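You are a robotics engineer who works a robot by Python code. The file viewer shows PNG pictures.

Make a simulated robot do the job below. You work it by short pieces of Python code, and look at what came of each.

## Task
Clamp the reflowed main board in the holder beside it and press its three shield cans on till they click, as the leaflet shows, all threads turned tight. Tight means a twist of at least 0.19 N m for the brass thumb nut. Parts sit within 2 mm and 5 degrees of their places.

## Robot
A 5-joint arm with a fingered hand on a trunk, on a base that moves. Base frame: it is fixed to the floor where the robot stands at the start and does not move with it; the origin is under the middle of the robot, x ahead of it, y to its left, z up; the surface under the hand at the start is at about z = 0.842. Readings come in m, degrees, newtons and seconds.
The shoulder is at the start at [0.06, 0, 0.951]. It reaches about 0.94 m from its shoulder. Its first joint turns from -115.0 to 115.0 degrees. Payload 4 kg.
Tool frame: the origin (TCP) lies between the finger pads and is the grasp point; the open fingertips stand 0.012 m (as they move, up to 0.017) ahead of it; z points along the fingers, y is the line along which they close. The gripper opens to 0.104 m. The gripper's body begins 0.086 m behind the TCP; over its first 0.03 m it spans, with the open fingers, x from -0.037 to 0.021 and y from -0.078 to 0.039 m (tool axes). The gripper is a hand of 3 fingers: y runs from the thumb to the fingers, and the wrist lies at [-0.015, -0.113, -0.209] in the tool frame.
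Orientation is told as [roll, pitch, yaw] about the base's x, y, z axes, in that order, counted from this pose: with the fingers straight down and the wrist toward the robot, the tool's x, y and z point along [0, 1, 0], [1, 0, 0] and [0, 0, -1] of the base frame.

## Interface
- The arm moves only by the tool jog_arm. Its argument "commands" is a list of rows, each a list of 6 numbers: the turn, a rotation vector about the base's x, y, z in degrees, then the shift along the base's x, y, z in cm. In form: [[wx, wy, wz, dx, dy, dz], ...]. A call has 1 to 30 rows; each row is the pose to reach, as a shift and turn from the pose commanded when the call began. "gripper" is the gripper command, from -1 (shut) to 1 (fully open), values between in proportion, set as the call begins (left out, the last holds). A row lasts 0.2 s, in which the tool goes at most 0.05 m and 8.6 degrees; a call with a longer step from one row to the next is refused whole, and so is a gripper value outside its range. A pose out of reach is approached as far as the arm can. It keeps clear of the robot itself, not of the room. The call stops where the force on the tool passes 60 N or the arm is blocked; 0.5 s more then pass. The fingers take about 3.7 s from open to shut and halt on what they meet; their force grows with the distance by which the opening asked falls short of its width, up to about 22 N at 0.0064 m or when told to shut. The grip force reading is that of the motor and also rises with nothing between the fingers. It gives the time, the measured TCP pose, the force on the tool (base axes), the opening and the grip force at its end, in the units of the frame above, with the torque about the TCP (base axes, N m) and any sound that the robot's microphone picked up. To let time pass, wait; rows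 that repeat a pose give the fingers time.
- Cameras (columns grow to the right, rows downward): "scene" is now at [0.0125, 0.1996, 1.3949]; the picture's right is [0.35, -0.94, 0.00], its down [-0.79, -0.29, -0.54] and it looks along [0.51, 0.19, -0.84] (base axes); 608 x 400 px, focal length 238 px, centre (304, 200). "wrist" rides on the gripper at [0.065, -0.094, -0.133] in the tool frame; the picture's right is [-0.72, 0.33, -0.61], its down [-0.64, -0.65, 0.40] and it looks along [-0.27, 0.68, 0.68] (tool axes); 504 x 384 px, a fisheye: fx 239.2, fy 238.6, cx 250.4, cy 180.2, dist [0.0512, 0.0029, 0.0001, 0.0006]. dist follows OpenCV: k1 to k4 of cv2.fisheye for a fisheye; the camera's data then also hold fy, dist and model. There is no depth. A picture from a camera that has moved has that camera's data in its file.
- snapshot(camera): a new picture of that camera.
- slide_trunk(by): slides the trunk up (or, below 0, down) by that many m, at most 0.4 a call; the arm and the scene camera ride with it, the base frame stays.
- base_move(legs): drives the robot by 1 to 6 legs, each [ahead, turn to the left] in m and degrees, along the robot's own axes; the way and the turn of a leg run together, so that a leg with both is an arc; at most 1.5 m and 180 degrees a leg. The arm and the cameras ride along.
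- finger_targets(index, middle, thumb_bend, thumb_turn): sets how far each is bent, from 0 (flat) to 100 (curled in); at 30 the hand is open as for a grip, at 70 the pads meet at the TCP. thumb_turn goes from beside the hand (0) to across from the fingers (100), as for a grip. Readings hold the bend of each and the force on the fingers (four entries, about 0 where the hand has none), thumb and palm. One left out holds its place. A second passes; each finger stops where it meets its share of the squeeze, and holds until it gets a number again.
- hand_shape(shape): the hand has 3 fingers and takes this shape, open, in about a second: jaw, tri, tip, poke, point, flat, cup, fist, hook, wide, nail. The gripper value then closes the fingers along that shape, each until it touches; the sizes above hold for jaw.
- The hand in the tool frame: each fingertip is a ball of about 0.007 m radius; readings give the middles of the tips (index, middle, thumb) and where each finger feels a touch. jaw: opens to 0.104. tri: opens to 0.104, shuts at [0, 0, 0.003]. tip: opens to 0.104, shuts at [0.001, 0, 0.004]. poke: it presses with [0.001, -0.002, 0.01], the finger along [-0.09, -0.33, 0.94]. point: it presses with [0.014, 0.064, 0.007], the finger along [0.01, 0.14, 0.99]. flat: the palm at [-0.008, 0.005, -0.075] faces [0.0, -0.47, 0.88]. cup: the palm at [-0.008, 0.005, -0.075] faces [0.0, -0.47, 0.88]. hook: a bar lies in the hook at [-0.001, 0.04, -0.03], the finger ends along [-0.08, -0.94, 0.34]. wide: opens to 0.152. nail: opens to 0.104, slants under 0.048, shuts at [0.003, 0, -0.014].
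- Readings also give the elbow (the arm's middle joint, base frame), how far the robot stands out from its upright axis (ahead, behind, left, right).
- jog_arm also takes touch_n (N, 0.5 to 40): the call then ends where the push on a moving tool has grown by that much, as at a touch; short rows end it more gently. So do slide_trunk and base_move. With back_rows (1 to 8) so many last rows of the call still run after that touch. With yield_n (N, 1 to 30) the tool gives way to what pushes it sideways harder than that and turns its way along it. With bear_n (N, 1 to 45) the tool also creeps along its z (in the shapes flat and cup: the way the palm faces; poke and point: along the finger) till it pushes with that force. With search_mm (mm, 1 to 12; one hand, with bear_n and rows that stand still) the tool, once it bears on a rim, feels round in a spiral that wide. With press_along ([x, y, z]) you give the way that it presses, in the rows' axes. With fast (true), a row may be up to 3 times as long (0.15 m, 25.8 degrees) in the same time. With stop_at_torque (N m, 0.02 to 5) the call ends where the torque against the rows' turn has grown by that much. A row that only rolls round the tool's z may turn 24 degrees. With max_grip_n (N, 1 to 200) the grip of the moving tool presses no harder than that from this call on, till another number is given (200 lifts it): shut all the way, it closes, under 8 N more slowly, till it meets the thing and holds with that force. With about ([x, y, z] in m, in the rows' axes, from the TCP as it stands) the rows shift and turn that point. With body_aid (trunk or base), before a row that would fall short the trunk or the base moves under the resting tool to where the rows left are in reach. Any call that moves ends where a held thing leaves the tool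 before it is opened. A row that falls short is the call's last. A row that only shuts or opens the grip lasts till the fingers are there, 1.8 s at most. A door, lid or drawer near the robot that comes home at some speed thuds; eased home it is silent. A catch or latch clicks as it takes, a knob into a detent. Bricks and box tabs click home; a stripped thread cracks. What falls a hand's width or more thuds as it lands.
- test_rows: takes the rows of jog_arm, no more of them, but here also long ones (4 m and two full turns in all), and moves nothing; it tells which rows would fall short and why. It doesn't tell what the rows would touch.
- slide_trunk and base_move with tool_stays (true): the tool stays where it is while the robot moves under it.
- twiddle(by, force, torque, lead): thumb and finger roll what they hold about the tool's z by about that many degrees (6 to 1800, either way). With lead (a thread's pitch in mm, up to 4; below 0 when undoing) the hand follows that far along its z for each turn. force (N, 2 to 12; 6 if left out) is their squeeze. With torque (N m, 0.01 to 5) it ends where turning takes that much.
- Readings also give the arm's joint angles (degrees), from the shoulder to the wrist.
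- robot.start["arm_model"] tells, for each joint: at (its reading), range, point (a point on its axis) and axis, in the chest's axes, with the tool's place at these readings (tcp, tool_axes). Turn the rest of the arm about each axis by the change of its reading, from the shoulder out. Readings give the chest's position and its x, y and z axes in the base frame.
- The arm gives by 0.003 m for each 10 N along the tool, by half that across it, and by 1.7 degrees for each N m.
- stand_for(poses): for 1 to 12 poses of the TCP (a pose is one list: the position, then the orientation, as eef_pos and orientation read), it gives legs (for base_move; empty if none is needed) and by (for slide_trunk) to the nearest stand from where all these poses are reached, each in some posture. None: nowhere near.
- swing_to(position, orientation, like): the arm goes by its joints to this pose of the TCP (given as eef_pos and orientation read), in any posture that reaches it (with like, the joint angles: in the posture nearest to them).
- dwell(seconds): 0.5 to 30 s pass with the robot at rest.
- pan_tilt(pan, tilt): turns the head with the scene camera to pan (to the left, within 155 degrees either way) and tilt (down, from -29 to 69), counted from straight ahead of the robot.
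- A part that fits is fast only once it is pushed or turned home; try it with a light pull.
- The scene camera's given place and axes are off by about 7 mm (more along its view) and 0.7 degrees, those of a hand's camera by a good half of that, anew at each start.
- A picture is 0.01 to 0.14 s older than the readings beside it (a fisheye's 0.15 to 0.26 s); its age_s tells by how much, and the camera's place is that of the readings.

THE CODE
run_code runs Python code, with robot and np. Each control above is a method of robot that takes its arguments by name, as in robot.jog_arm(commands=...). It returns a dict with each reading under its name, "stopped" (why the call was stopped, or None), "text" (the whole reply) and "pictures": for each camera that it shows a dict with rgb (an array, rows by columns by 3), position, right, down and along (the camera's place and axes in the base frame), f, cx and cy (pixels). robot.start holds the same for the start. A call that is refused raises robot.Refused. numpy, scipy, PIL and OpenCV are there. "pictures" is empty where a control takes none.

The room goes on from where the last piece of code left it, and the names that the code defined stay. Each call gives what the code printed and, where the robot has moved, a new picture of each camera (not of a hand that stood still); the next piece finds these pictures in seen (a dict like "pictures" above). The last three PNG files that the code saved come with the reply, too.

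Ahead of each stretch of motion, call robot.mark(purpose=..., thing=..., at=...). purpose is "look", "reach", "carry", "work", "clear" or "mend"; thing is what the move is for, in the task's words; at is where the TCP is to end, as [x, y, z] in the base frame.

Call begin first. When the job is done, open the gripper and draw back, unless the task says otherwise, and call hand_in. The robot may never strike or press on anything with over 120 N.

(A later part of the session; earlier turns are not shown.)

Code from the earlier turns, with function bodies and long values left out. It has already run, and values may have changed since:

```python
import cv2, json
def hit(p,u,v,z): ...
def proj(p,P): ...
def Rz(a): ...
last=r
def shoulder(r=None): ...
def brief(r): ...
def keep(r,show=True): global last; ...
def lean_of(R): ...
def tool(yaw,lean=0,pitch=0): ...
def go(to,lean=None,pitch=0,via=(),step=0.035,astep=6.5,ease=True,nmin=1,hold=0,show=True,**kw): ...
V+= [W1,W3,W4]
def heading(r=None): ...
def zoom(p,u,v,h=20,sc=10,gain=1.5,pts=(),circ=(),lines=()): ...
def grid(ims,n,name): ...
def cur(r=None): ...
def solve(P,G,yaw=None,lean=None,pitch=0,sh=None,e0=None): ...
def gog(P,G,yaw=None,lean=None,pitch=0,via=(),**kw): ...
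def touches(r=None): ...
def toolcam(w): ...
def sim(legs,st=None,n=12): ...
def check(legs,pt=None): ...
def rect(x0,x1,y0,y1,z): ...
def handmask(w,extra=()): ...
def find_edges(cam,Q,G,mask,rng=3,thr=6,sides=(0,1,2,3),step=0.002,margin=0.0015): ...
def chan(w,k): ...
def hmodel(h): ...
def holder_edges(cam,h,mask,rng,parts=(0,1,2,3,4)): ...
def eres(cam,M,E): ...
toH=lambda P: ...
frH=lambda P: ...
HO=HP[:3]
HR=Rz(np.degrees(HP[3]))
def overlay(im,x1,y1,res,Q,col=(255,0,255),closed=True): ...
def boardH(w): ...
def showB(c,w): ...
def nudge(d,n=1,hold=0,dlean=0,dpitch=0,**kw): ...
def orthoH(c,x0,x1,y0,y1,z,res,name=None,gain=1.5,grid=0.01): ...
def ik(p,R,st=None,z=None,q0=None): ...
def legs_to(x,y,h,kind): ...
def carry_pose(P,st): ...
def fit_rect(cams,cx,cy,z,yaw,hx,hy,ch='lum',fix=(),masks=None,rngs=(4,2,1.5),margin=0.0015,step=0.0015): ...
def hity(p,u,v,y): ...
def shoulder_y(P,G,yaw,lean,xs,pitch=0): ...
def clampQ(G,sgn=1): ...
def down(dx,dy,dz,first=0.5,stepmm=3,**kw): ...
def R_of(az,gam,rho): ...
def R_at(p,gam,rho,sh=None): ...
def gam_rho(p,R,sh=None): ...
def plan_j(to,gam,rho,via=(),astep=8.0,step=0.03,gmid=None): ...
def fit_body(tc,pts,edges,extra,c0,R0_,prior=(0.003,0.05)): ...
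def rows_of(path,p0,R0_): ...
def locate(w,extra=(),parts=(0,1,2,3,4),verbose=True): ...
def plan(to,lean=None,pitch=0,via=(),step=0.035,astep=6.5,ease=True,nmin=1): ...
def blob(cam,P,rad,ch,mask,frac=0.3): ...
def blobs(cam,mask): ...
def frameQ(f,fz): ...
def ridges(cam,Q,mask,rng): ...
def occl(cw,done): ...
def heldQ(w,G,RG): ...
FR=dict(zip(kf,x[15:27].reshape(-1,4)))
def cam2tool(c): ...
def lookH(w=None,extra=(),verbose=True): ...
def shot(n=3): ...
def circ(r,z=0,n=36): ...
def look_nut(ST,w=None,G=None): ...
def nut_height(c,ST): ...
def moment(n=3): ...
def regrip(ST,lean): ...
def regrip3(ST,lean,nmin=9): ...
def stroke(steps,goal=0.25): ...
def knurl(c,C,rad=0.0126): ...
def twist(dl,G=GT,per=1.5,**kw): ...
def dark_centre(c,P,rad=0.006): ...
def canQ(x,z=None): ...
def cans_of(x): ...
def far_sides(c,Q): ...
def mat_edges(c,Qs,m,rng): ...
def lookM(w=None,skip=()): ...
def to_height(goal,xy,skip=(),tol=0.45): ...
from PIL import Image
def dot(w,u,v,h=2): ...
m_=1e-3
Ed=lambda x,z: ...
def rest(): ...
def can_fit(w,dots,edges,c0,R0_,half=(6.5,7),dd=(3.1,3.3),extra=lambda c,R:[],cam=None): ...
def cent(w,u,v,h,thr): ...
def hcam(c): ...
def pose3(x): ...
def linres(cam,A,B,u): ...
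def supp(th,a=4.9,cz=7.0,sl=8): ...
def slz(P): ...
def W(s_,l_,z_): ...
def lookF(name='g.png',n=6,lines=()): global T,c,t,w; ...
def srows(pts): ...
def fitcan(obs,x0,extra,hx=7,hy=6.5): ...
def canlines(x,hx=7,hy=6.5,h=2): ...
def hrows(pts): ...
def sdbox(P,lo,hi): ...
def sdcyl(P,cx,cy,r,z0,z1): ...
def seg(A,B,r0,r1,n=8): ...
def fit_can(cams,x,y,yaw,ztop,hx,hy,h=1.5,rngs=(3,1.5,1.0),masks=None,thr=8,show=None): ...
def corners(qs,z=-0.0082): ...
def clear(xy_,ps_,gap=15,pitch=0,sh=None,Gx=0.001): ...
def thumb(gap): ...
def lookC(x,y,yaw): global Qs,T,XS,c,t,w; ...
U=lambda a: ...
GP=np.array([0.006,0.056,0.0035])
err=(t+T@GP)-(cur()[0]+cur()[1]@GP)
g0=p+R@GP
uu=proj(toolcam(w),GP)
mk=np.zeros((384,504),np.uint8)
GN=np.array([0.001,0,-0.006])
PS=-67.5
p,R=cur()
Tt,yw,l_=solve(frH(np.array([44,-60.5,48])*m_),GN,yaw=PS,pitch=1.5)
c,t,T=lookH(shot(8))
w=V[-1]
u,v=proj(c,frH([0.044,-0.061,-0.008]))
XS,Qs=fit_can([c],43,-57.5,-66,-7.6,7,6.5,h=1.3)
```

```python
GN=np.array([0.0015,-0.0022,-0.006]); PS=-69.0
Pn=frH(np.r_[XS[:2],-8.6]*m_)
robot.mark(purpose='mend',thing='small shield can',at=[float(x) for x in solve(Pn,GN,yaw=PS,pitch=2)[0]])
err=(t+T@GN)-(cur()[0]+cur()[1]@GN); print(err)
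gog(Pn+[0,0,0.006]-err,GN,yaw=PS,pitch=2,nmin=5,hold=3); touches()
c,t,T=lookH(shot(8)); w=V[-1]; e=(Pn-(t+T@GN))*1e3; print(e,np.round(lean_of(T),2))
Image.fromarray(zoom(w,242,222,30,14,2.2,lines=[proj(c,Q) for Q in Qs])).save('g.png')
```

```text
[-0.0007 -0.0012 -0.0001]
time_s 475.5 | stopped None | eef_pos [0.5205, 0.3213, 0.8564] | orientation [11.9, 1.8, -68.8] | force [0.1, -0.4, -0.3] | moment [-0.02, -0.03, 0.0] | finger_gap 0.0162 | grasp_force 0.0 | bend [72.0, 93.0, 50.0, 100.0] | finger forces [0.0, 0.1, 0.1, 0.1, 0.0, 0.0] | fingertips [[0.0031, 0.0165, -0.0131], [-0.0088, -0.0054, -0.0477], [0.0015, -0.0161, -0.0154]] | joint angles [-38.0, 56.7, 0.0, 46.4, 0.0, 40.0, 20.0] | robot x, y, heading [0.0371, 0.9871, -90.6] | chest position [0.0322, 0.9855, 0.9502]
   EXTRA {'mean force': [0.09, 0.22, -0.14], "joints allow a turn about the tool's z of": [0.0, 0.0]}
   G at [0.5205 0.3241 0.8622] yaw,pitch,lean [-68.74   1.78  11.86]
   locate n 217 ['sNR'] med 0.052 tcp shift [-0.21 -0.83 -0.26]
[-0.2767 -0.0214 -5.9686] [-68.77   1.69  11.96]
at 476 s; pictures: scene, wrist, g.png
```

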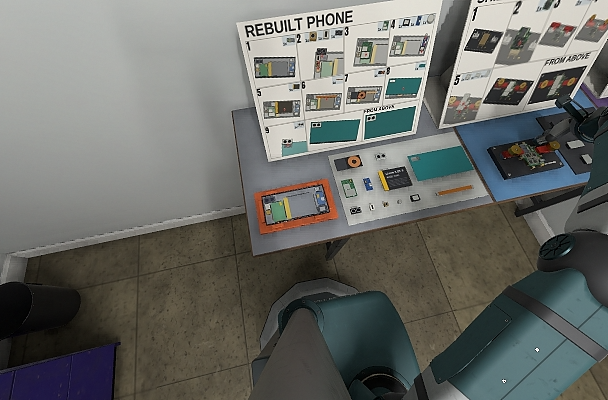

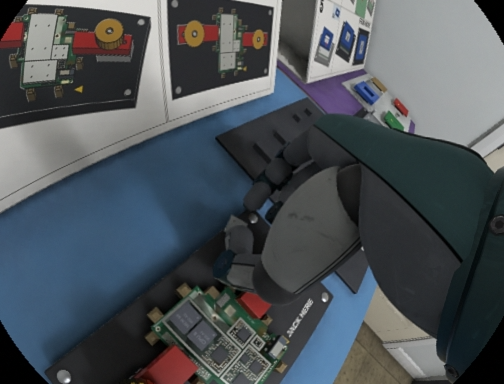

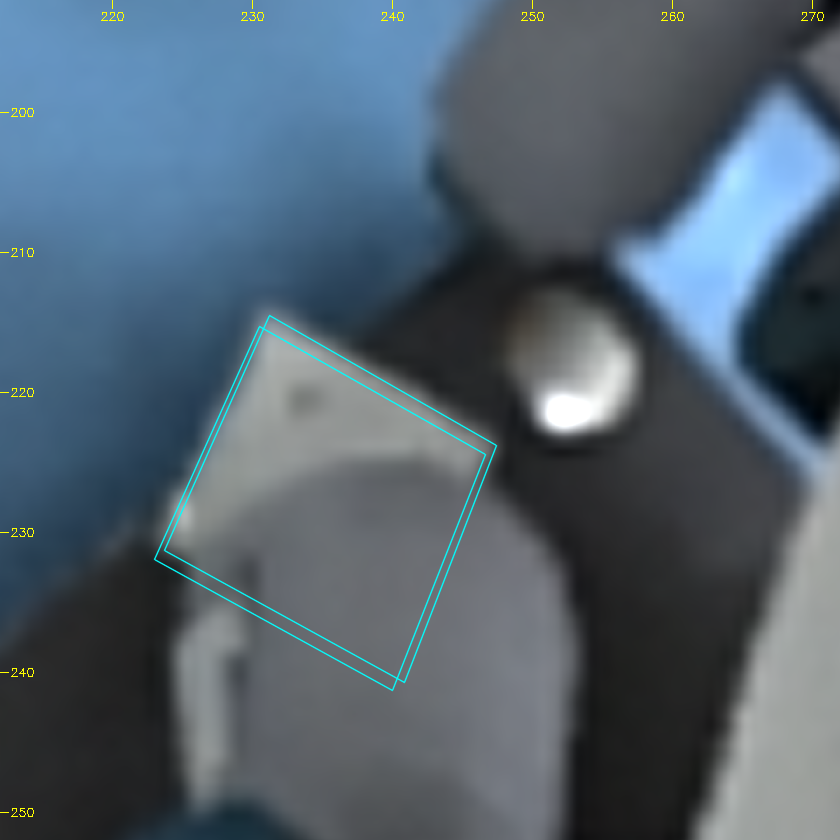

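```python
GN[1]=-0.0012; e=(Pn-(t+T@GN))*1e3
down(e[0],e[1],8.0,first=3,stepmm=1.0,touch_n=2.0); touches()
rest(); brief(last); touches()
c,t,T=lookH(shot(8)); w=V[-1]; e=(Pn-(t+T@GN))*1e3; print(e,np.round(lean_of(T),2))
for q in last.get('touch') or []:
    if q: print(toH(t+T@q)*1e3)
Image.fromarray(zoom(w,242,222,30,14,2.2,lines=[proj(c,Q) for Q in Qs])).save('g.png')
```

```text
time_s 477.5 | stopped stopped in row 6: the force on the tool changed by as much as was asked; the commanded pose now lies on the row's line, as far along as the tool got | eef_pos [0.5202, 0.322, 0.8499] | orientation [11.9, 2.1, -69.1] | force [1.0, -1.4, 1.0] | moment [0.03, 0.03, -0.01] | finger_gap 0.0162 | grasp_force 0.0 | bend [72.0, 93.0, 50.0, 100.0] | finger forces [0.0, 0.0, 0.0, 0.1, 0.9, 0.0] | fingertips [[0.0031, 0.0165, -0.0131], [-0.0088, -0.0054, -0.0477], [0.003, -0.016, -0.015]] | joint angles [-38.0, 56.9, 0.0, 47.0, 0.0, 39.5, 20.5] | robot x, y, heading [0.0371, 0.9871, -90.6] | chest position [0.0322, 0.9855, 0.9502]
   EXTRA {'touch': [None, None, [-0.0069, -0.04, -0.0156]], "joints allow a turn about the tool's z of": [0.0, 0.0], 'stopped in row 6': "the force on the tool changed by as much as was asked; the commanded pose now lies on the row's line, as far along as the tool got"}
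   touch world [0.4973 0.3563 0.865 ] rel. to tip (world axes, mm) [-17.7349  18.9605  -0.5859]
time_s 478.0 | stopped None | eef_pos [0.5203, 0.3218, 0.8501] | orientation [11.9, 2.1, -69.1] | force [0.7, -0.8, 0.4] | moment [0.04, 0.02, 0.02] | finger_gap 0.0165 | grasp_force 0.0 | bend [72.0, 93.0, 50.0, 100.0] | finger forces [0.0, 0.0, 0.0, 0.0, 1.1, 0.0] | fingertips [[0.0031, 0.0165, -0.0131], [-0.0088, -0.0054, -0.0477], [0.003, -0.016, -0.015]] | joint angles [-38.0, 56.9, 0.0, 47.0, 0.0, 39.4, 20.4] | robot x, y, heading [0.0371, 0.9871, -90.6] | chest position [0.0322, 0.9855, 0.9502]
   EXTRA {'mean force': [0.52, -0.08, 0.62], 'touch': [None, None, [-0.0056, -0.0416, -0.0141]]}
   touch world [0.4983 0.3581 0.8639] rel. to tip (world axes, mm) [-16.8545  21.0475  -1.7491]
   locate n 205 ['sNR'] med 0.052 tcp shift [-0.31 -0.55 -0.49]
[-0.3793  0.1423  0.4629] [-69.09   1.95  12.15]
[ 21.6116 -23.9771  -1.265 ]
at 478 s; pictures: scene, wrist, g.png
```

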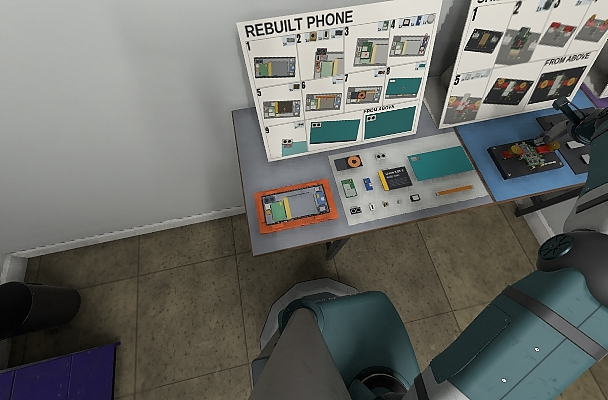

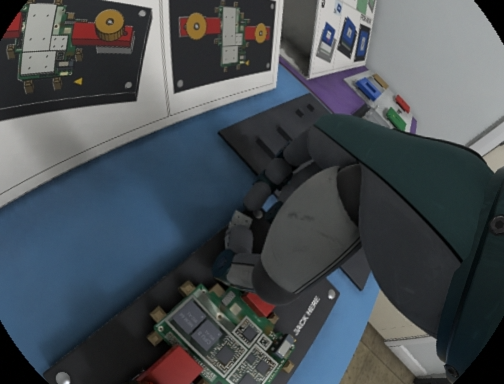

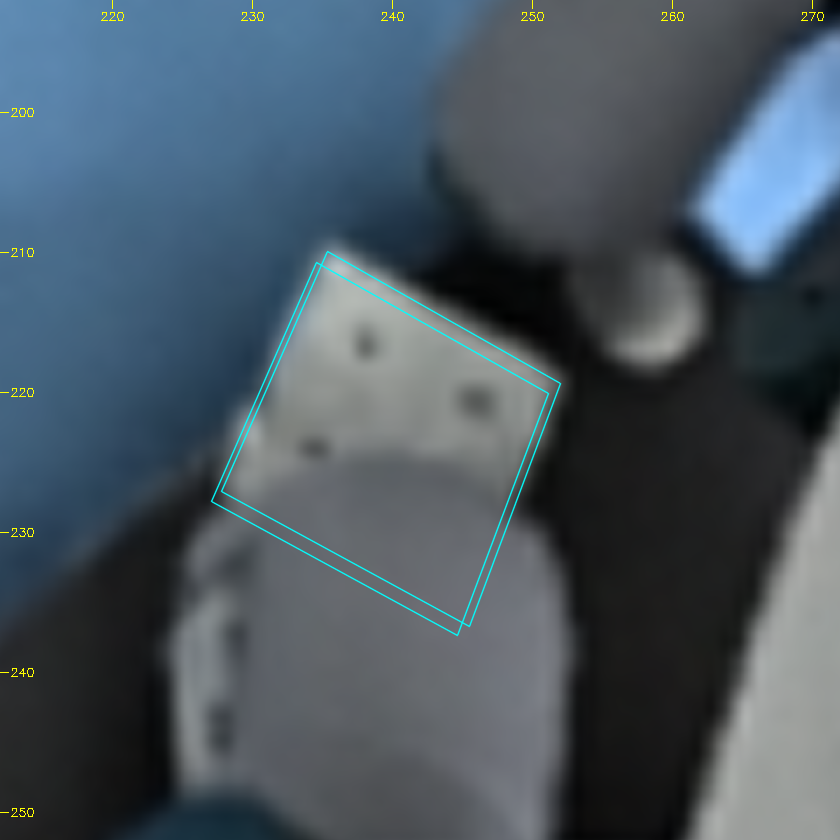

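```python
err=(t+T@GN)-(cur()[0]+cur()[1]@GN)
GN=np.array([0.0003,-0.0012,-0.006]); PS=-71
gog(Pn+[0,0,-0.0008]-err,GN,yaw=PS,pitch=1,nmin=2,hold=5,ease=False,bear_n=3,press_along=[0,0,-1]); touches()
c,t,T=lookH(shot(8)); w=V[-1]; e=(Pn-(t+T@GN))*1e3; print(e,np.round(lean_of(T),2))
for q in last.get('touch') or []:
    if q: print(toH(t+T@q)*1e3)
Image.fromarray(zoom(w,242,222,30,14,2.2,lines=[proj(c,Q) for Q in Qs])).save('g.png')
```

```text
time_s 479.6 | stopped None | eef_pos [0.5221, 0.3236, 0.8501] | orientation [14.1, 1.0, -71.1] | force [3.2, 0.2, 2.5] | moment [0.07, 0.08, -0.11] | finger_gap 0.0165 | grasp_force 0.0 | bend [73.0, 93.0, 50.0, 100.0] | finger forces [0.4, 0.1, 0.0, 0.0, 3.9, 0.1] | fingertips [[0.0031, 0.0165, -0.0131], [-0.0088, -0.0054, -0.0477], [0.003, -0.016, -0.015]] | joint angles [-38.0, 55.2, 0.0, 50.9, 0.0, 35.6, 23.1] | robot x, y, heading [0.0371, 0.9872, -90.6] | chest position [0.0323, 0.9857, 0.9502]
   EXTRA {'mean force': [2.56, -0.12, 2.51], 'touch': [[-0.0016, 0.0176, -0.0067], None, [-0.0069, -0.0404, -0.0171]], "joints allow a turn about the tool's z of": [0.0, 0.0]}
   G at [0.5201 0.3245 0.8557] yaw,pitch,lean [-71.1    1.    14.07]
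   touch world [0.5243 0.3061 0.8556] rel. to tip (world axes, mm) [-2.5268 -1.8924 -7.3685]
   touch world [0.4983 0.3583 0.8654] rel. to tip (world axes, mm) [-17.4721  19.8117   0.0552]
   locate n 203 ['sNR'] med 0.055 tcp shift [-0.43 -1.04 -1.09]
[ 0.328  -0.2128  1.4322] [-71.16   0.91  14.13]
[ 46.4648 -76.9805 -10.1174]
[ 21.5236 -24.2188  -0.4021]
at 480 s; pictures: scene, wrist, g.png
```

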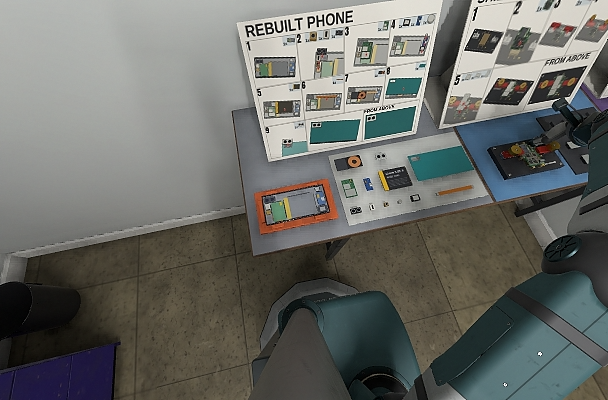

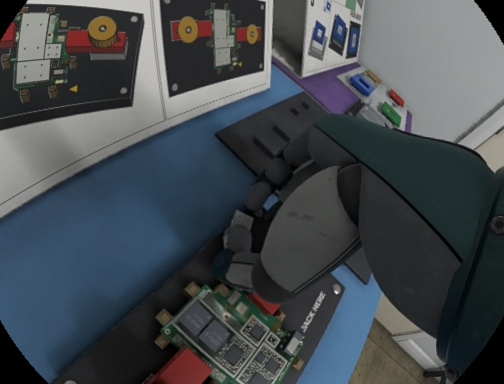

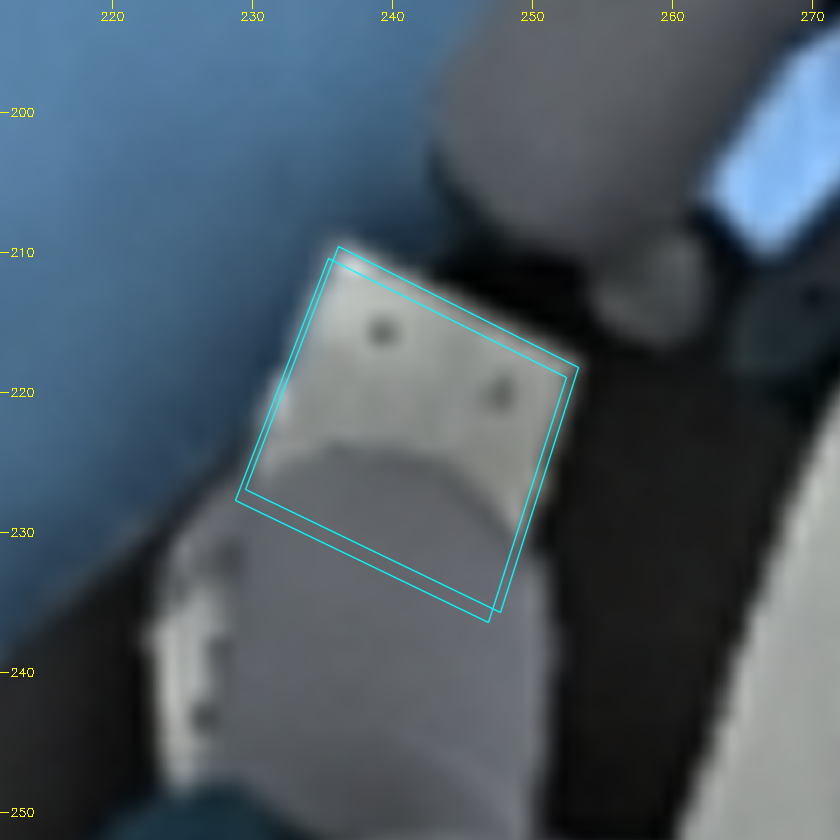

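```python
p,R=cur(); g0=p+R@GN
gog(g0+np.array([0.0013,0.0004,0.0002]),GN,yaw=-73.3,pitch=-0.8,nmin=2,hold=5,ease=False,bear_n=3,press_along=[0,0,-1]); touches()
c,t,T=lookH(shot(8)); w=V[-1]; print('can in tool',(Pn-t)@T*1e3,np.round(lean_of(T),2))
for q in last.get('touch') or []:
    if q: print(toH(t+T@q)*1e3)
Image.fromarray(zoom(w,242,222,30,14,2.2,lines=[proj(c,Q) for Q in Qs])).save('g.png')
```

```text
time_s 481.5 | stopped None | eef_pos [0.5235, 0.3231, 0.8496] | orientation [16.4, -0.4, -73.1] | force [1.6, -3.1, 2.1] | moment [0.1, 0.06, 0.04] | finger_gap 0.0183 | grasp_force 0.1 | bend [72.0, 93.0, 50.0, 100.0] | finger forces [0.0, 0.0, 0.0, 0.1, 4.0, 0.0] | fingertips [[0.0031, 0.0165, -0.0131], [-0.0088, -0.0054, -0.0477], [0.0019, -0.0159, -0.0161]] | joint angles [-38.0, 53.6, 0.0, 54.8, 0.0, 31.1, 25.7] | robot x, y, heading [0.0371, 0.9871, -90.6] | chest position [0.0323, 0.9854, 0.9501]
   EXTRA {'mean force': [2.39, -2.78, 3.29], 'touch': [None, None, [-0.0048, -0.0431, -0.0161]], "joints allow a turn about the tool's z of": [0.0, 0.0]}
   G at [0.5218 0.324  0.8551] yaw,pitch,lean [-73.11  -0.51  16.36]
   touch world [0.5022 0.362  0.8629] rel. to tip (world axes, mm) [-14.0467  24.1429  -2.1312]
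   locate n 200 ['sNR'] med 0.053 tcp shift [-0.63 -0.67  0.1 ]
can in tool [-0.5611 -1.4288 -7.129 ] [-73.14  -0.64  16.43]
[ 25.2858 -20.2894  -1.6598]
at 482 s; pictures: scene, wrist, g.png
```

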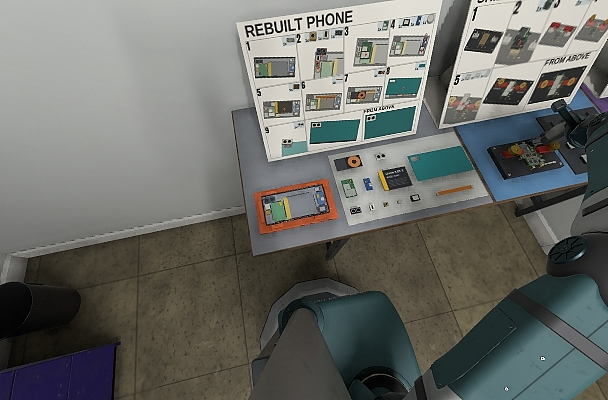

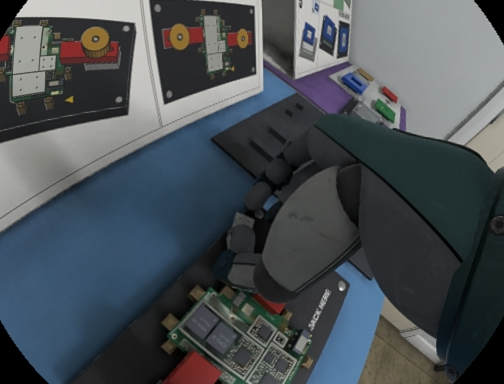

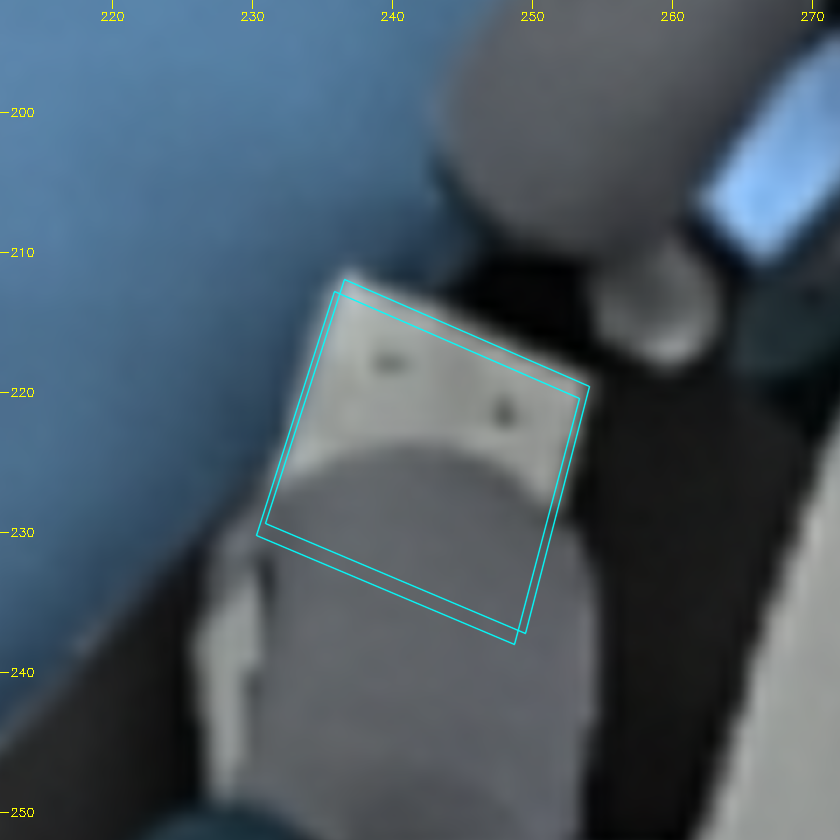

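```python
def lookN():
    global c,t,T,w
    c,t,T=lookH(shot(8)); w=V[-1]; print('can in tool',(Pn-t)@T*1e3,np.round(lean_of(T),2))
    for q in last.get('touch') or []:
        if q: print('  touch H',toH(t+T@q)*1e3)
    Image.fromarray(zoom(w,242,222,25,16,2.2,lines=[proj(c,Q) for Q in Qs])).save('g.png')
p,R=cur(); g0=p+R@GN
gog(g0+3.0*U(-78)*m_+[0,0,-0.001],GN,yaw=-73.1,pitch=-0.5,nmin=5,hold=4,ease=False,bear_n=3,press_along=[0,0,-1]); touches()
lookN()
```

```text
time_s 483.7 | stopped None | eef_pos [0.5237, 0.3211, 0.8488] | orientation [16.4, -1.0, -73.1] | force [-0.1, 1.1, 3.8] | moment [0.05, 0.03, -0.02] | finger_gap 0.0162 | grasp_force 0.1 | bend [73.0, 93.0, 50.0, 100.0] | finger forces [0.0, 0.0, 0.0, 0.0, 4.1, 0.0] | fingertips [[0.0031, 0.0165, -0.0131], [-0.0088, -0.0054, -0.0477], [0.0027, -0.0154, -0.0149]] | joint angles [-38.0, 54.1, 0.0, 54.3, 0.0, 30.8, 25.5] | robot x, y, heading [0.0371, 0.9872, -90.6] | chest position [0.032, 0.9859, 0.9502]
   EXTRA {'mean force': [0.33, 0.02, 2.66], 'touch': [None, None, [-0.0017, -0.017, -0.008]], "joints allow a turn about the tool's z of": [0.0, 0.0]}
   G at [0.5227 0.3223 0.8545] yaw,pitch,lean [-73.02  -0.91  16.37]
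   touch world [0.5157 0.3367 0.8556] rel. to tip (world axes, mm) [-2.6089  0.7449 -7.8847]
   locate n 186 ['sNR'] med 0.056 tcp shift [-0.64 -1.39 -0.86]
can in tool [-0.2037 -3.9985 -8.7081] [-73.06  -1.03  16.44]
  touch H [ 38.2471 -46.5292  -9.9353]
at 484 s; pictures: scene, wrist, g.png
```

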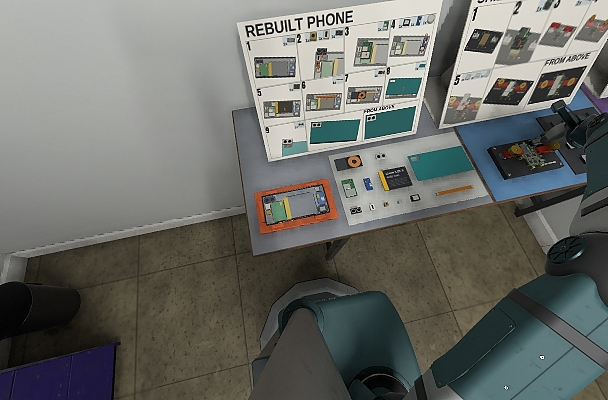

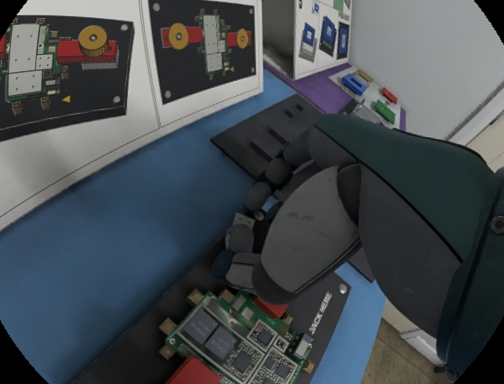

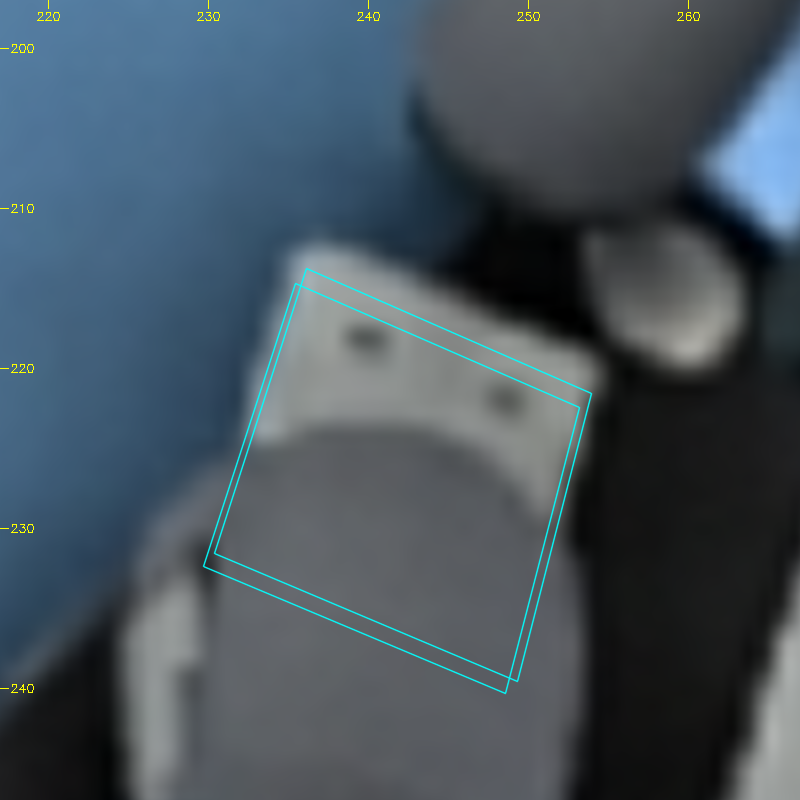

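```python
keep(robot.jog_arm(commands=[[0]*6]*5,gripper=-0.85,max_grip_n=3,bear_n=3,press_along=[0,0,-1])); touches()
lookN()
```

```text
time_s 486.1 | stopped None | eef_pos [0.5233, 0.321, 0.8483] | orientation [16.3, -1.0, -73.0] | force [-0.4, 1.0, 2.5] | moment [-0.01, 0.0, -0.03] | finger_gap 0.0115 | grasp_force 2.5 | bend [74.0, 97.0, 50.0, 100.0] | finger forces [2.0, 0.0, 0.0, 0.0, 2.3, 0.0] | fingertips [[0.0034, 0.0138, -0.014], [-0.0093, -0.0033, -0.0534], [0.0028, -0.0124, -0.0157]] | joint angles [-37.9, 54.0, 0.0, 54.5, 0.0, 30.7, 25.5] | robot x, y, heading [0.0371, 0.9872, -90.6] | chest position [0.0321, 0.9857, 0.9502]
   EXTRA {'mean force': [0.06, 0.0, 3.19], 'touch': [[-0.002, 0.0106, -0.0083], None, [-0.0001, -0.0107, -0.0085]], "joints allow a turn about the tool's z of": [0.0, 0.0]}
   touch world [0.5223 0.31   0.8558] rel. to tip (world axes, mm) [-4.3235  1.9069 -7.04  ]
   touch world [0.5178 0.3309 0.8562] rel. to tip (world axes, mm) [-0.1933 -1.9689 -7.6959]
   locate n 195 ['sNR'] med 0.055 tcp shift [ 0.1  -1.17 -0.48]
can in tool [ 0.1058 -3.8773 -8.6504] [-73.09  -1.03  16.44]
  touch H [ 45.0785 -73.1457  -9.2719]
  touch H [ 40.9711 -52.1612  -8.925 ]
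at 486 s; pictures: scene, wrist, g.png
```

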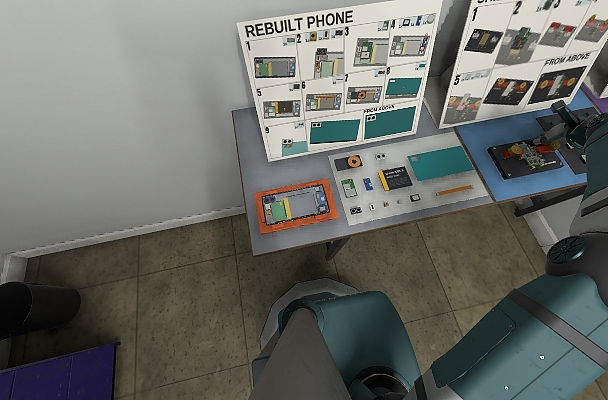

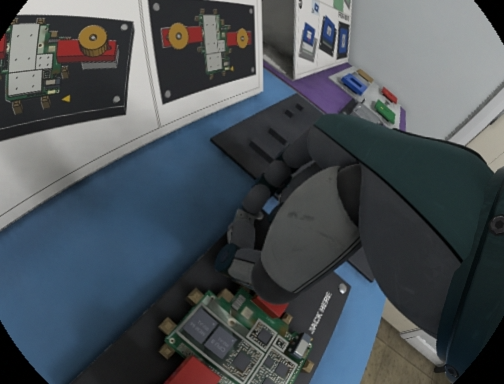

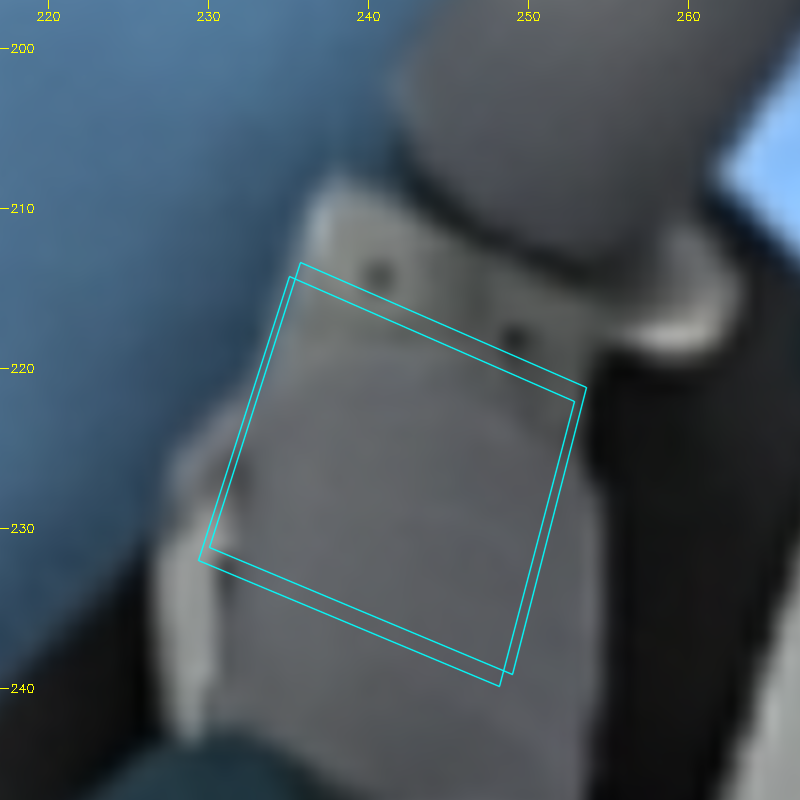

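```python
keep(robot.jog_arm(commands=[[0,0,0,0,0,z/10] for z in(0.5,1.0,1.5,2.2,3.2,5,5,5,5)])); touches()
lookN()
```

```text
time_s 488.0 | stopped None | eef_pos [0.5238, 0.3205, 0.8526] | orientation [16.3, -1.0, -73.1] | force [0.5, 0.2, 1.2] | moment [0.01, -0.03, 0.02] | finger_gap 0.0115 | grasp_force 3.0 | bend [74.0, 97.0, 50.0, 100.0] | finger forces [1.5, 0.0, 0.0, 0.0, 1.4, 0.0] | fingertips [[0.0028, 0.0124, -0.0143], [-0.0093, -0.0033, -0.0534], [0.0028, -0.0124, -0.0157]] | joint angles [-37.9, 53.8, 0.0, 54.3, 0.0, 31.1, 25.5] | robot x, y, heading [0.0371, 0.9871, -90.6] | chest position [0.0322, 0.9855, 0.9502]
   EXTRA {'mean force': [-0.19, 0.28, -0.01], 'touch': [[-0.0012, 0.0071, -0.0072], None, [0.0015, -0.0074, -0.0081]], "joints allow a turn about the tool's z of": [0.0, 0.0]}
   touch world [0.5225 0.3132 0.8582] rel. to tip (world axes, mm) [-3.266   4.4157 -8.0209]
   touch world [0.5206 0.3278 0.8596] rel. to tip (world axes, mm) [ 2.3407 -4.6396 -7.5792]
   locate n 202 ['sNR'] med 0.054 tcp shift [-0.36 -0.65 -0.46]
can in tool [-0.6348 -3.8309 -5.4601] [-73.11  -0.97  16.39]
  touch H [ 44.9511 -69.4525  -6.9061]
  touch H [ 43.246  -54.8396  -5.5256]
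at 488 s; pictures: scene, wrist, g.png
```

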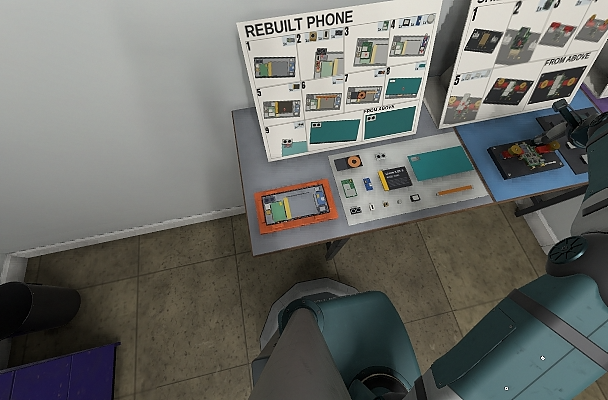

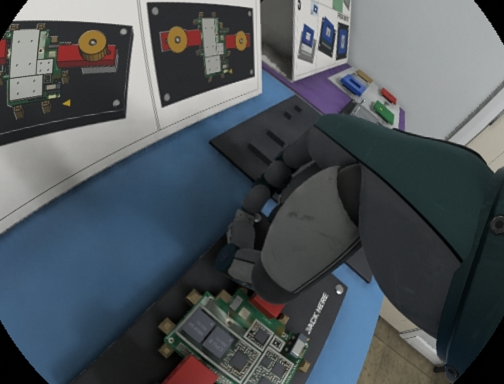

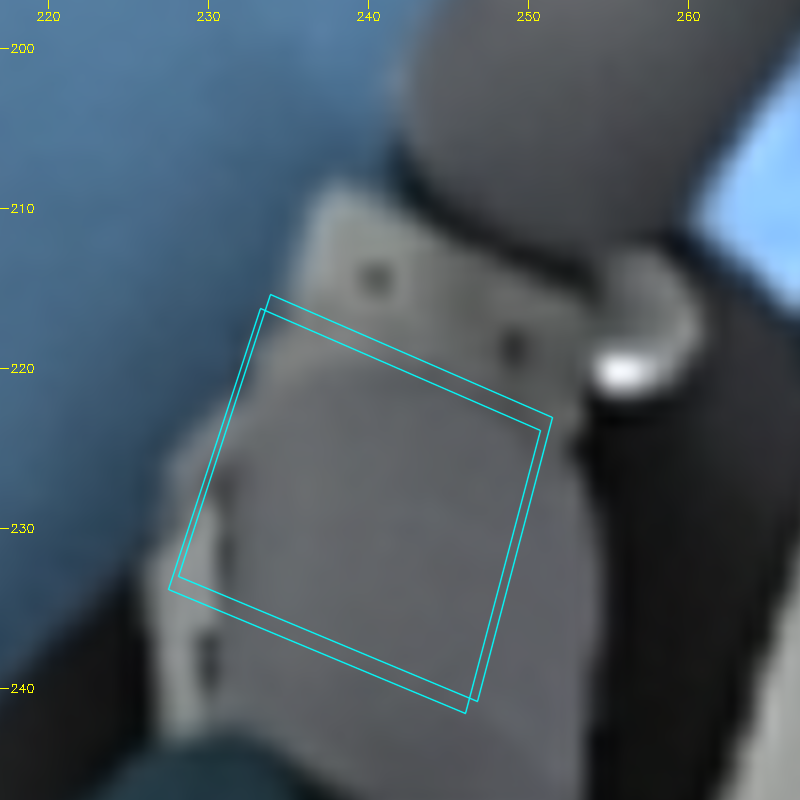

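```python
robot.mark(purpose='carry',thing='small shield can',at=[float(x) for x in frH(np.r_[FR['small'][:2],-0.004])])
wg=V[-2]; cg,tg,Tg=lookH(wg)
nudge([-3,0,55],n=5,hold=3); touches()
w=shot(16); tc=toolcam(w)
for ww in(wg,V[-2],w): print(dot(ww,240.6,214.3),dot(ww,249.2,218.3))
A=[toH(hit(cg,*dot(wg,*q),HO[2]-0.0078))*1e3 for q in((240.6,214.3),(249.2,218.3))]; print(A,np.degrees(np.arctan2(*(A[0]-A[1])[1::-1]))-90)
grid([zoom(wg,244,216,14,26,2.6),zoom(w,244,216,14,26,2.6)],2,'g.png')
```

```text
locate n 195 ['sNR'] med 0.055 tcp shift [ 0.1  -1.17 -0.48]
time_s 489.7 | stopped None | eef_pos [0.5207, 0.3196, 0.9065] | orientation [16.3, -1.0, -73.1] | force [-0.5, 0.0, 0.1] | moment [0.0, -0.02, 0.04] | finger_gap 0.0115 | grasp_force 2.7 | bend [74.0, 97.0, 50.0, 100.0] | finger forces [1.5, 0.1, 0.0, 0.0, 1.5, 0.0] | fingertips [[0.0028, 0.0124, -0.0143], [-0.0093, -0.0033, -0.0534], [0.0028, -0.0124, -0.0157]] | joint angles [-37.8, 51.2, 0.0, 50.1, 0.0, 37.9, 25.4] | robot x, y, heading [0.0371, 0.9871, -90.6] | chest position [0.0322, 0.9855, 0.9502]
   EXTRA {'mean force': [-0.18, 0.2, 0.19], 'touch': [[-0.0009, 0.0076, -0.0078], None, [0.0004, -0.0069, -0.0077]], "joints allow a turn about the tool's z of": [0.0, 0.0]}
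   touch world [0.5203 0.3128 0.9136] rel. to tip (world axes, mm) [-3.0152  3.9773 -7.3532]
   touch world [0.5174 0.3271 0.9136] rel. to tip (world axes, mm) [ 1.5762 -5.41   -8.2618]
[240.604  214.3521] [249.2765 218.3426]
[240.4886 214.4318] [249.1857 218.5868]
[240.5342 214.4554] [249.2489 218.7207]
[array([ 49.0565, -64.8733,  -7.8   ]), array([ 43.0514, -67.2238,  -7.8   ])] -68.62402539083998
at 490 s; pictures: scene, wrist, g.png
```

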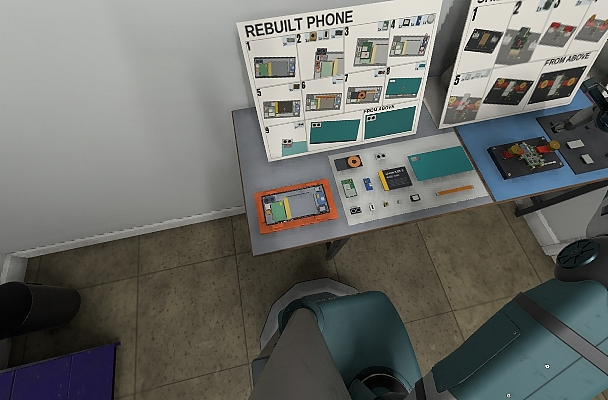

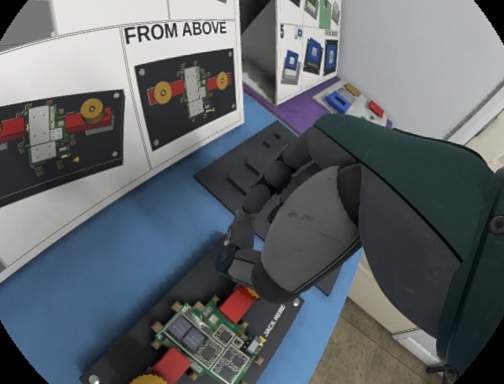

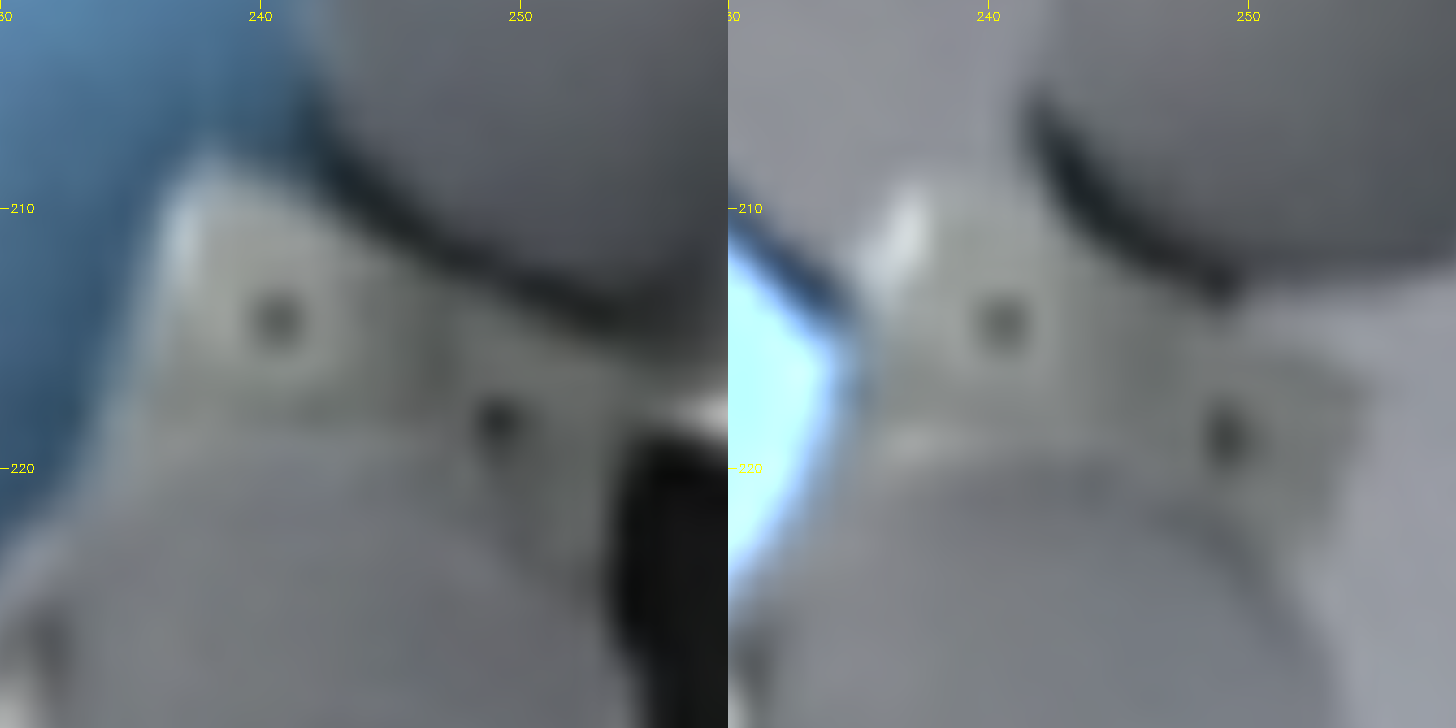

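```python
GS=(frH(np.array([44.8,-63.0,-7.8])*m_)-tg)@Tg; yg,pg,lg=lean_of(Tg); ys=yg+(0.22-(-67.7)); ps,ls=pg,lg; print(GS,ys,ps,ls)
Pt=frH(np.r_[FR['small'][:2],0.004])
hd=heading(); sh=shoulder(); xs=sh[0]+np.cos(np.radians(hd))*(sh[1]-0.23); ysh=shoulder_y(Pt,GS,ys,ls,xs,ps)
legs=[[float(sh[1]-ysh),0.0]]; st=sim(legs)[-1]; print(legs,st)
Tt=Pt-tool(ys,ls,ps)@GS; print(Tt, ik(Tt,tool(ys,ls,ps),st))
Pc=carry_pose(np.r_[Tt[:2],0.912],st); print(Pc); check(legs,Pc)
p,R=cur(); rows=plan(Pc,ls,ps,via=[np.array([0.50,0.6,0.925])],step=0.04,astep=6.5); print(len(rows))
print(robot.test_rows(commands=[[float(x) for x in q] for q in rows])['text'][:300])
```

```text
[ 0.0009  0.0008 -0.0092] -5.168710145407061 -1.0292354662031762 16.443514820516256
[[0.7032056784353331, 0.0]] [  0.0214   0.2824 -90.8824]
[0.473  0.3734 0.8596] (array([-105.9,    5.4,  131. ,    2.7,   25.6]), np.float64(0.0001))
[0.4838 1.0766 0.912 ]
end [  0.0214   0.2824 -90.8824] hand end [0.473  0.3734 0.912 ] hand x 0.473 0.483 y 0.373 1.018 chest clear 0.103 leg clear 0.075 wall 0.366
25
every row is in reach
fingertips at the last pose, as now bent (base frame): [[0.495, 1.075, 0.927], [0.477, 1.054, 0.961], [0.47, 1.076, 0.929]]
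at 490 s; pictures: scene, wrist
```

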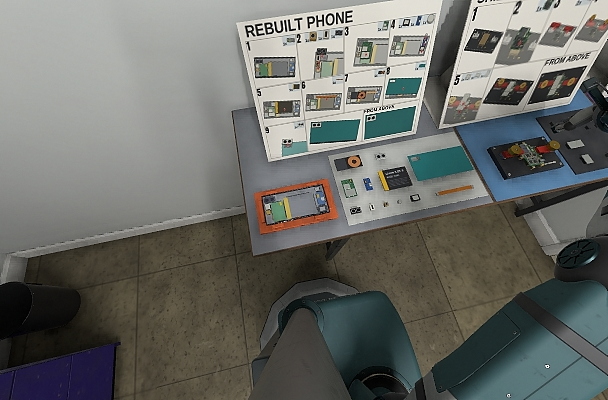

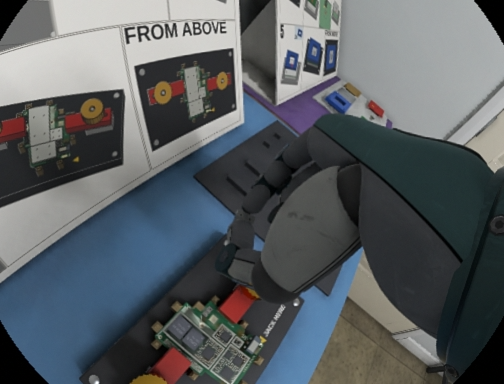

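```python
keep(robot.jog_arm(commands=[[float(x) for x in q] for q in rows]))
if last['stopped'] is None and last['finger forces'][0]>0.5:
    keep(robot.base_move(legs=legs)); rest(); touches()
c,t,T=lookH(shot(8)); w=V[-1]; print(toH(t+T@GS)*1e3,np.round(lean_of(T),2)); print(dot(w,240.6,214.3),dot(w,249.2,218.3))
print(solve(Pt,GS,yaw=ys,pitch=ps))
Image.fromarray(zoom(w,244,216,14,26,2.4)).save('g.png')
```

```text
time_s 495.3 | stopped None | eef_pos [0.483, 1.0756, 0.913] | orientation [16.6, -1.2, -5.2] | force [0.2, 0.2, -0.4] | moment [-0.01, 0.01, -0.02] | finger_gap 0.0106 | grasp_force 2.5 | bend [74.0, 97.0, 50.0, 100.0] | finger forces [1.4, 0.1, 0.0, 0.0, 1.4, 0.0] | fingertips [[0.0029, 0.0131, -0.0141], [-0.0093, -0.0033, -0.0534], [0.0034, -0.0118, -0.0163]] | joint angles [-105.8, -0.4, 0.0, 127.3, 0.0, 12.0, 25.8] | robot x, y, heading [0.0371, 0.9871, -90.6] | chest position [0.0321, 0.9856, 0.9502]
   EXTRA {'touch': [[-0.0014, 0.0068, -0.008], None, [-0.001, -0.007, -0.0082]], "joints allow a turn about the tool's z of": [0.0, 0.0]}
time_s 499.1 | stopped None | eef_pos [0.4726, 0.371, 0.9144] | orientation [16.8, -1.2, -5.2] | force [-0.2, 0.8, -0.1] | moment [0.02, 0.01, 0.0] | finger_gap 0.0106 | grasp_force 2.6 | bend [74.0, 97.0, 50.0, 100.0] | finger forces [1.3, 0.0, 0.0, 0.0, 1.4, 0.0] | fingertips [[0.0029, 0.0131, -0.0141], [-0.0093, -0.0033, -0.0534], [0.0034, -0.0118, -0.0163]] | joint angles [-105.9, -0.4, 0.0, 127.4, 0.0, 11.9, 25.9] | robot x, y, heading [0.0233, 0.277, -90.6] | chest position [0.0215, 0.2781, 0.9514]
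   EXTRA {'touch': [[-0.0012, 0.0067, -0.0086], None, [-0.0014, -0.007, -0.008]]}
   touch world [0.479  0.367  0.9208] rel. to tip (world axes, mm) [-6.3996 -1.1772 -7.1239]
   touch world [0.4659 0.3672 0.921 ] rel. to tip (world axes, mm) [ 5.308  -3.0764 -8.7069]
   locate n 223 ['sNL'] med 0.05 tcp shift [-0.01  0.21 -0.57]
[ -2.9425 -12.1045  57.1787] [-5.32 -1.19 16.8 ]
[240.6726 214.4961] [249.106  218.3387]
(array([0.473 , 0.3735, 0.8596]), np.float64(-5.168710145407061), 16.865892767579187)
at 500 s; pictures: scene, wrist, g.png
```

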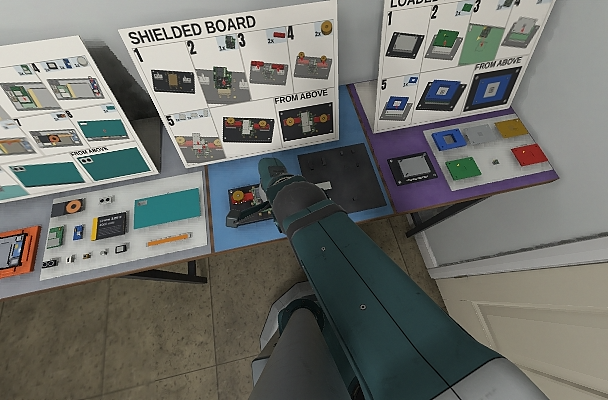

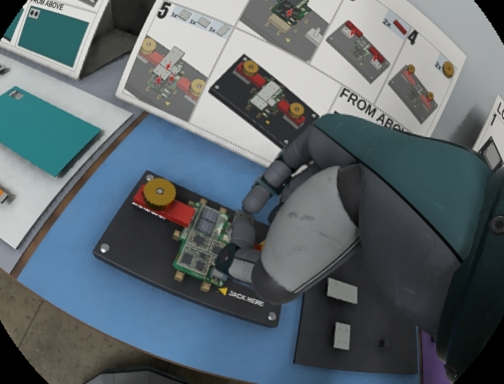

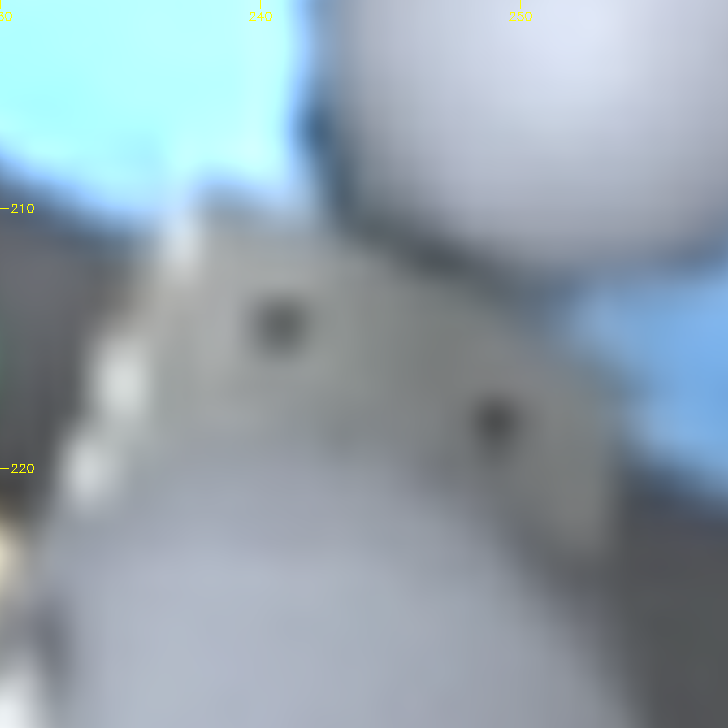

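```python
def lookP(k='small',half=(7,6.5),ctr=(242,219),h=20,sc=20,gain=2.2):
    global c,t,T,w
    c,t,T=lookH(shot(8)); w=V[-1]; g=toH(t+T@GS)*1e3; e=FR[k][:2]*1e3-g[:2]; print('can',g.round(2),'to go',e.round(2),np.round(lean_of(T),2))
    for q in last.get('touch') or []:
        if q: print('  touch H',toH(t+T@q)*1e3)
    Qt=frH(np.r_[FR[k][:2],g[2]*m_]+rect(-half[0]*m_,half[0]*m_,-half[1]*m_,half[1]*m_,0)@Rz(0.22).T)
    Image.fromarray(zoom(w,*ctr,h,sc,gain,lines=[proj(c,Qt)])).save('g.png'); return e
err=(t+T@GS)-(cur()[0]+cur()[1]@GS)
gog(frH(np.r_[FR['small'][:2],0.010])-err,GS,yaw=ys,pitch=ps,nmin=5,hold=3)
e=lookP()
```

```text
time_s 500.6 | stopped None | eef_pos [0.4728, 0.3718, 0.8916] | orientation [16.7, -1.0, -5.2] | force [0.2, -0.5, 0.2] | moment [-0.01, -0.02, 0.02] | finger_gap 0.0109 | grasp_force 3.0 | bend [74.0, 97.0, 50.0, 100.0] | finger forces [1.4, 0.0, 0.0, 0.1, 1.5, 0.0] | fingertips [[0.0029, 0.012, -0.0141], [-0.0093, -0.0033, -0.0534], [0.0018, -0.0132, -0.015]] | joint angles [-106.0, 1.9, 0.0, 128.9, 0.0, 8.2, 26.0] | robot x, y, heading [0.0233, 0.2773, -90.6] | chest position [0.0215, 0.2783, 0.9514]
   EXTRA {'touch': [[-0.0002, 0.0079, -0.0082], None, [0.0011, -0.0065, -0.0081]], 'out of reach, approached as far as the arm can': "row 3 (row 3: the arm would meet the robot's body; short by 0.009 m and 0.0 degrees)", "joints allow a turn about the tool's z of": [0.0, 0.0]}
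   G at [0.4735 0.3701 0.9007] yaw,pitch,lean [-5.22 -0.99 16.71]
   locate n 200 ['sNL'] med 0.048 tcp shift [-0.25  0.42  1.56]
can [ -2.88 -10.59  37.62] to go [0.28 1.13] [-5.23 -1.24 16.86]
  touch H [  4.128  -12.1088  36.5374]
  touch H [-10.0466  -9.2558  36.5081]
at 501 s; pictures: scene, wrist, g.png
```

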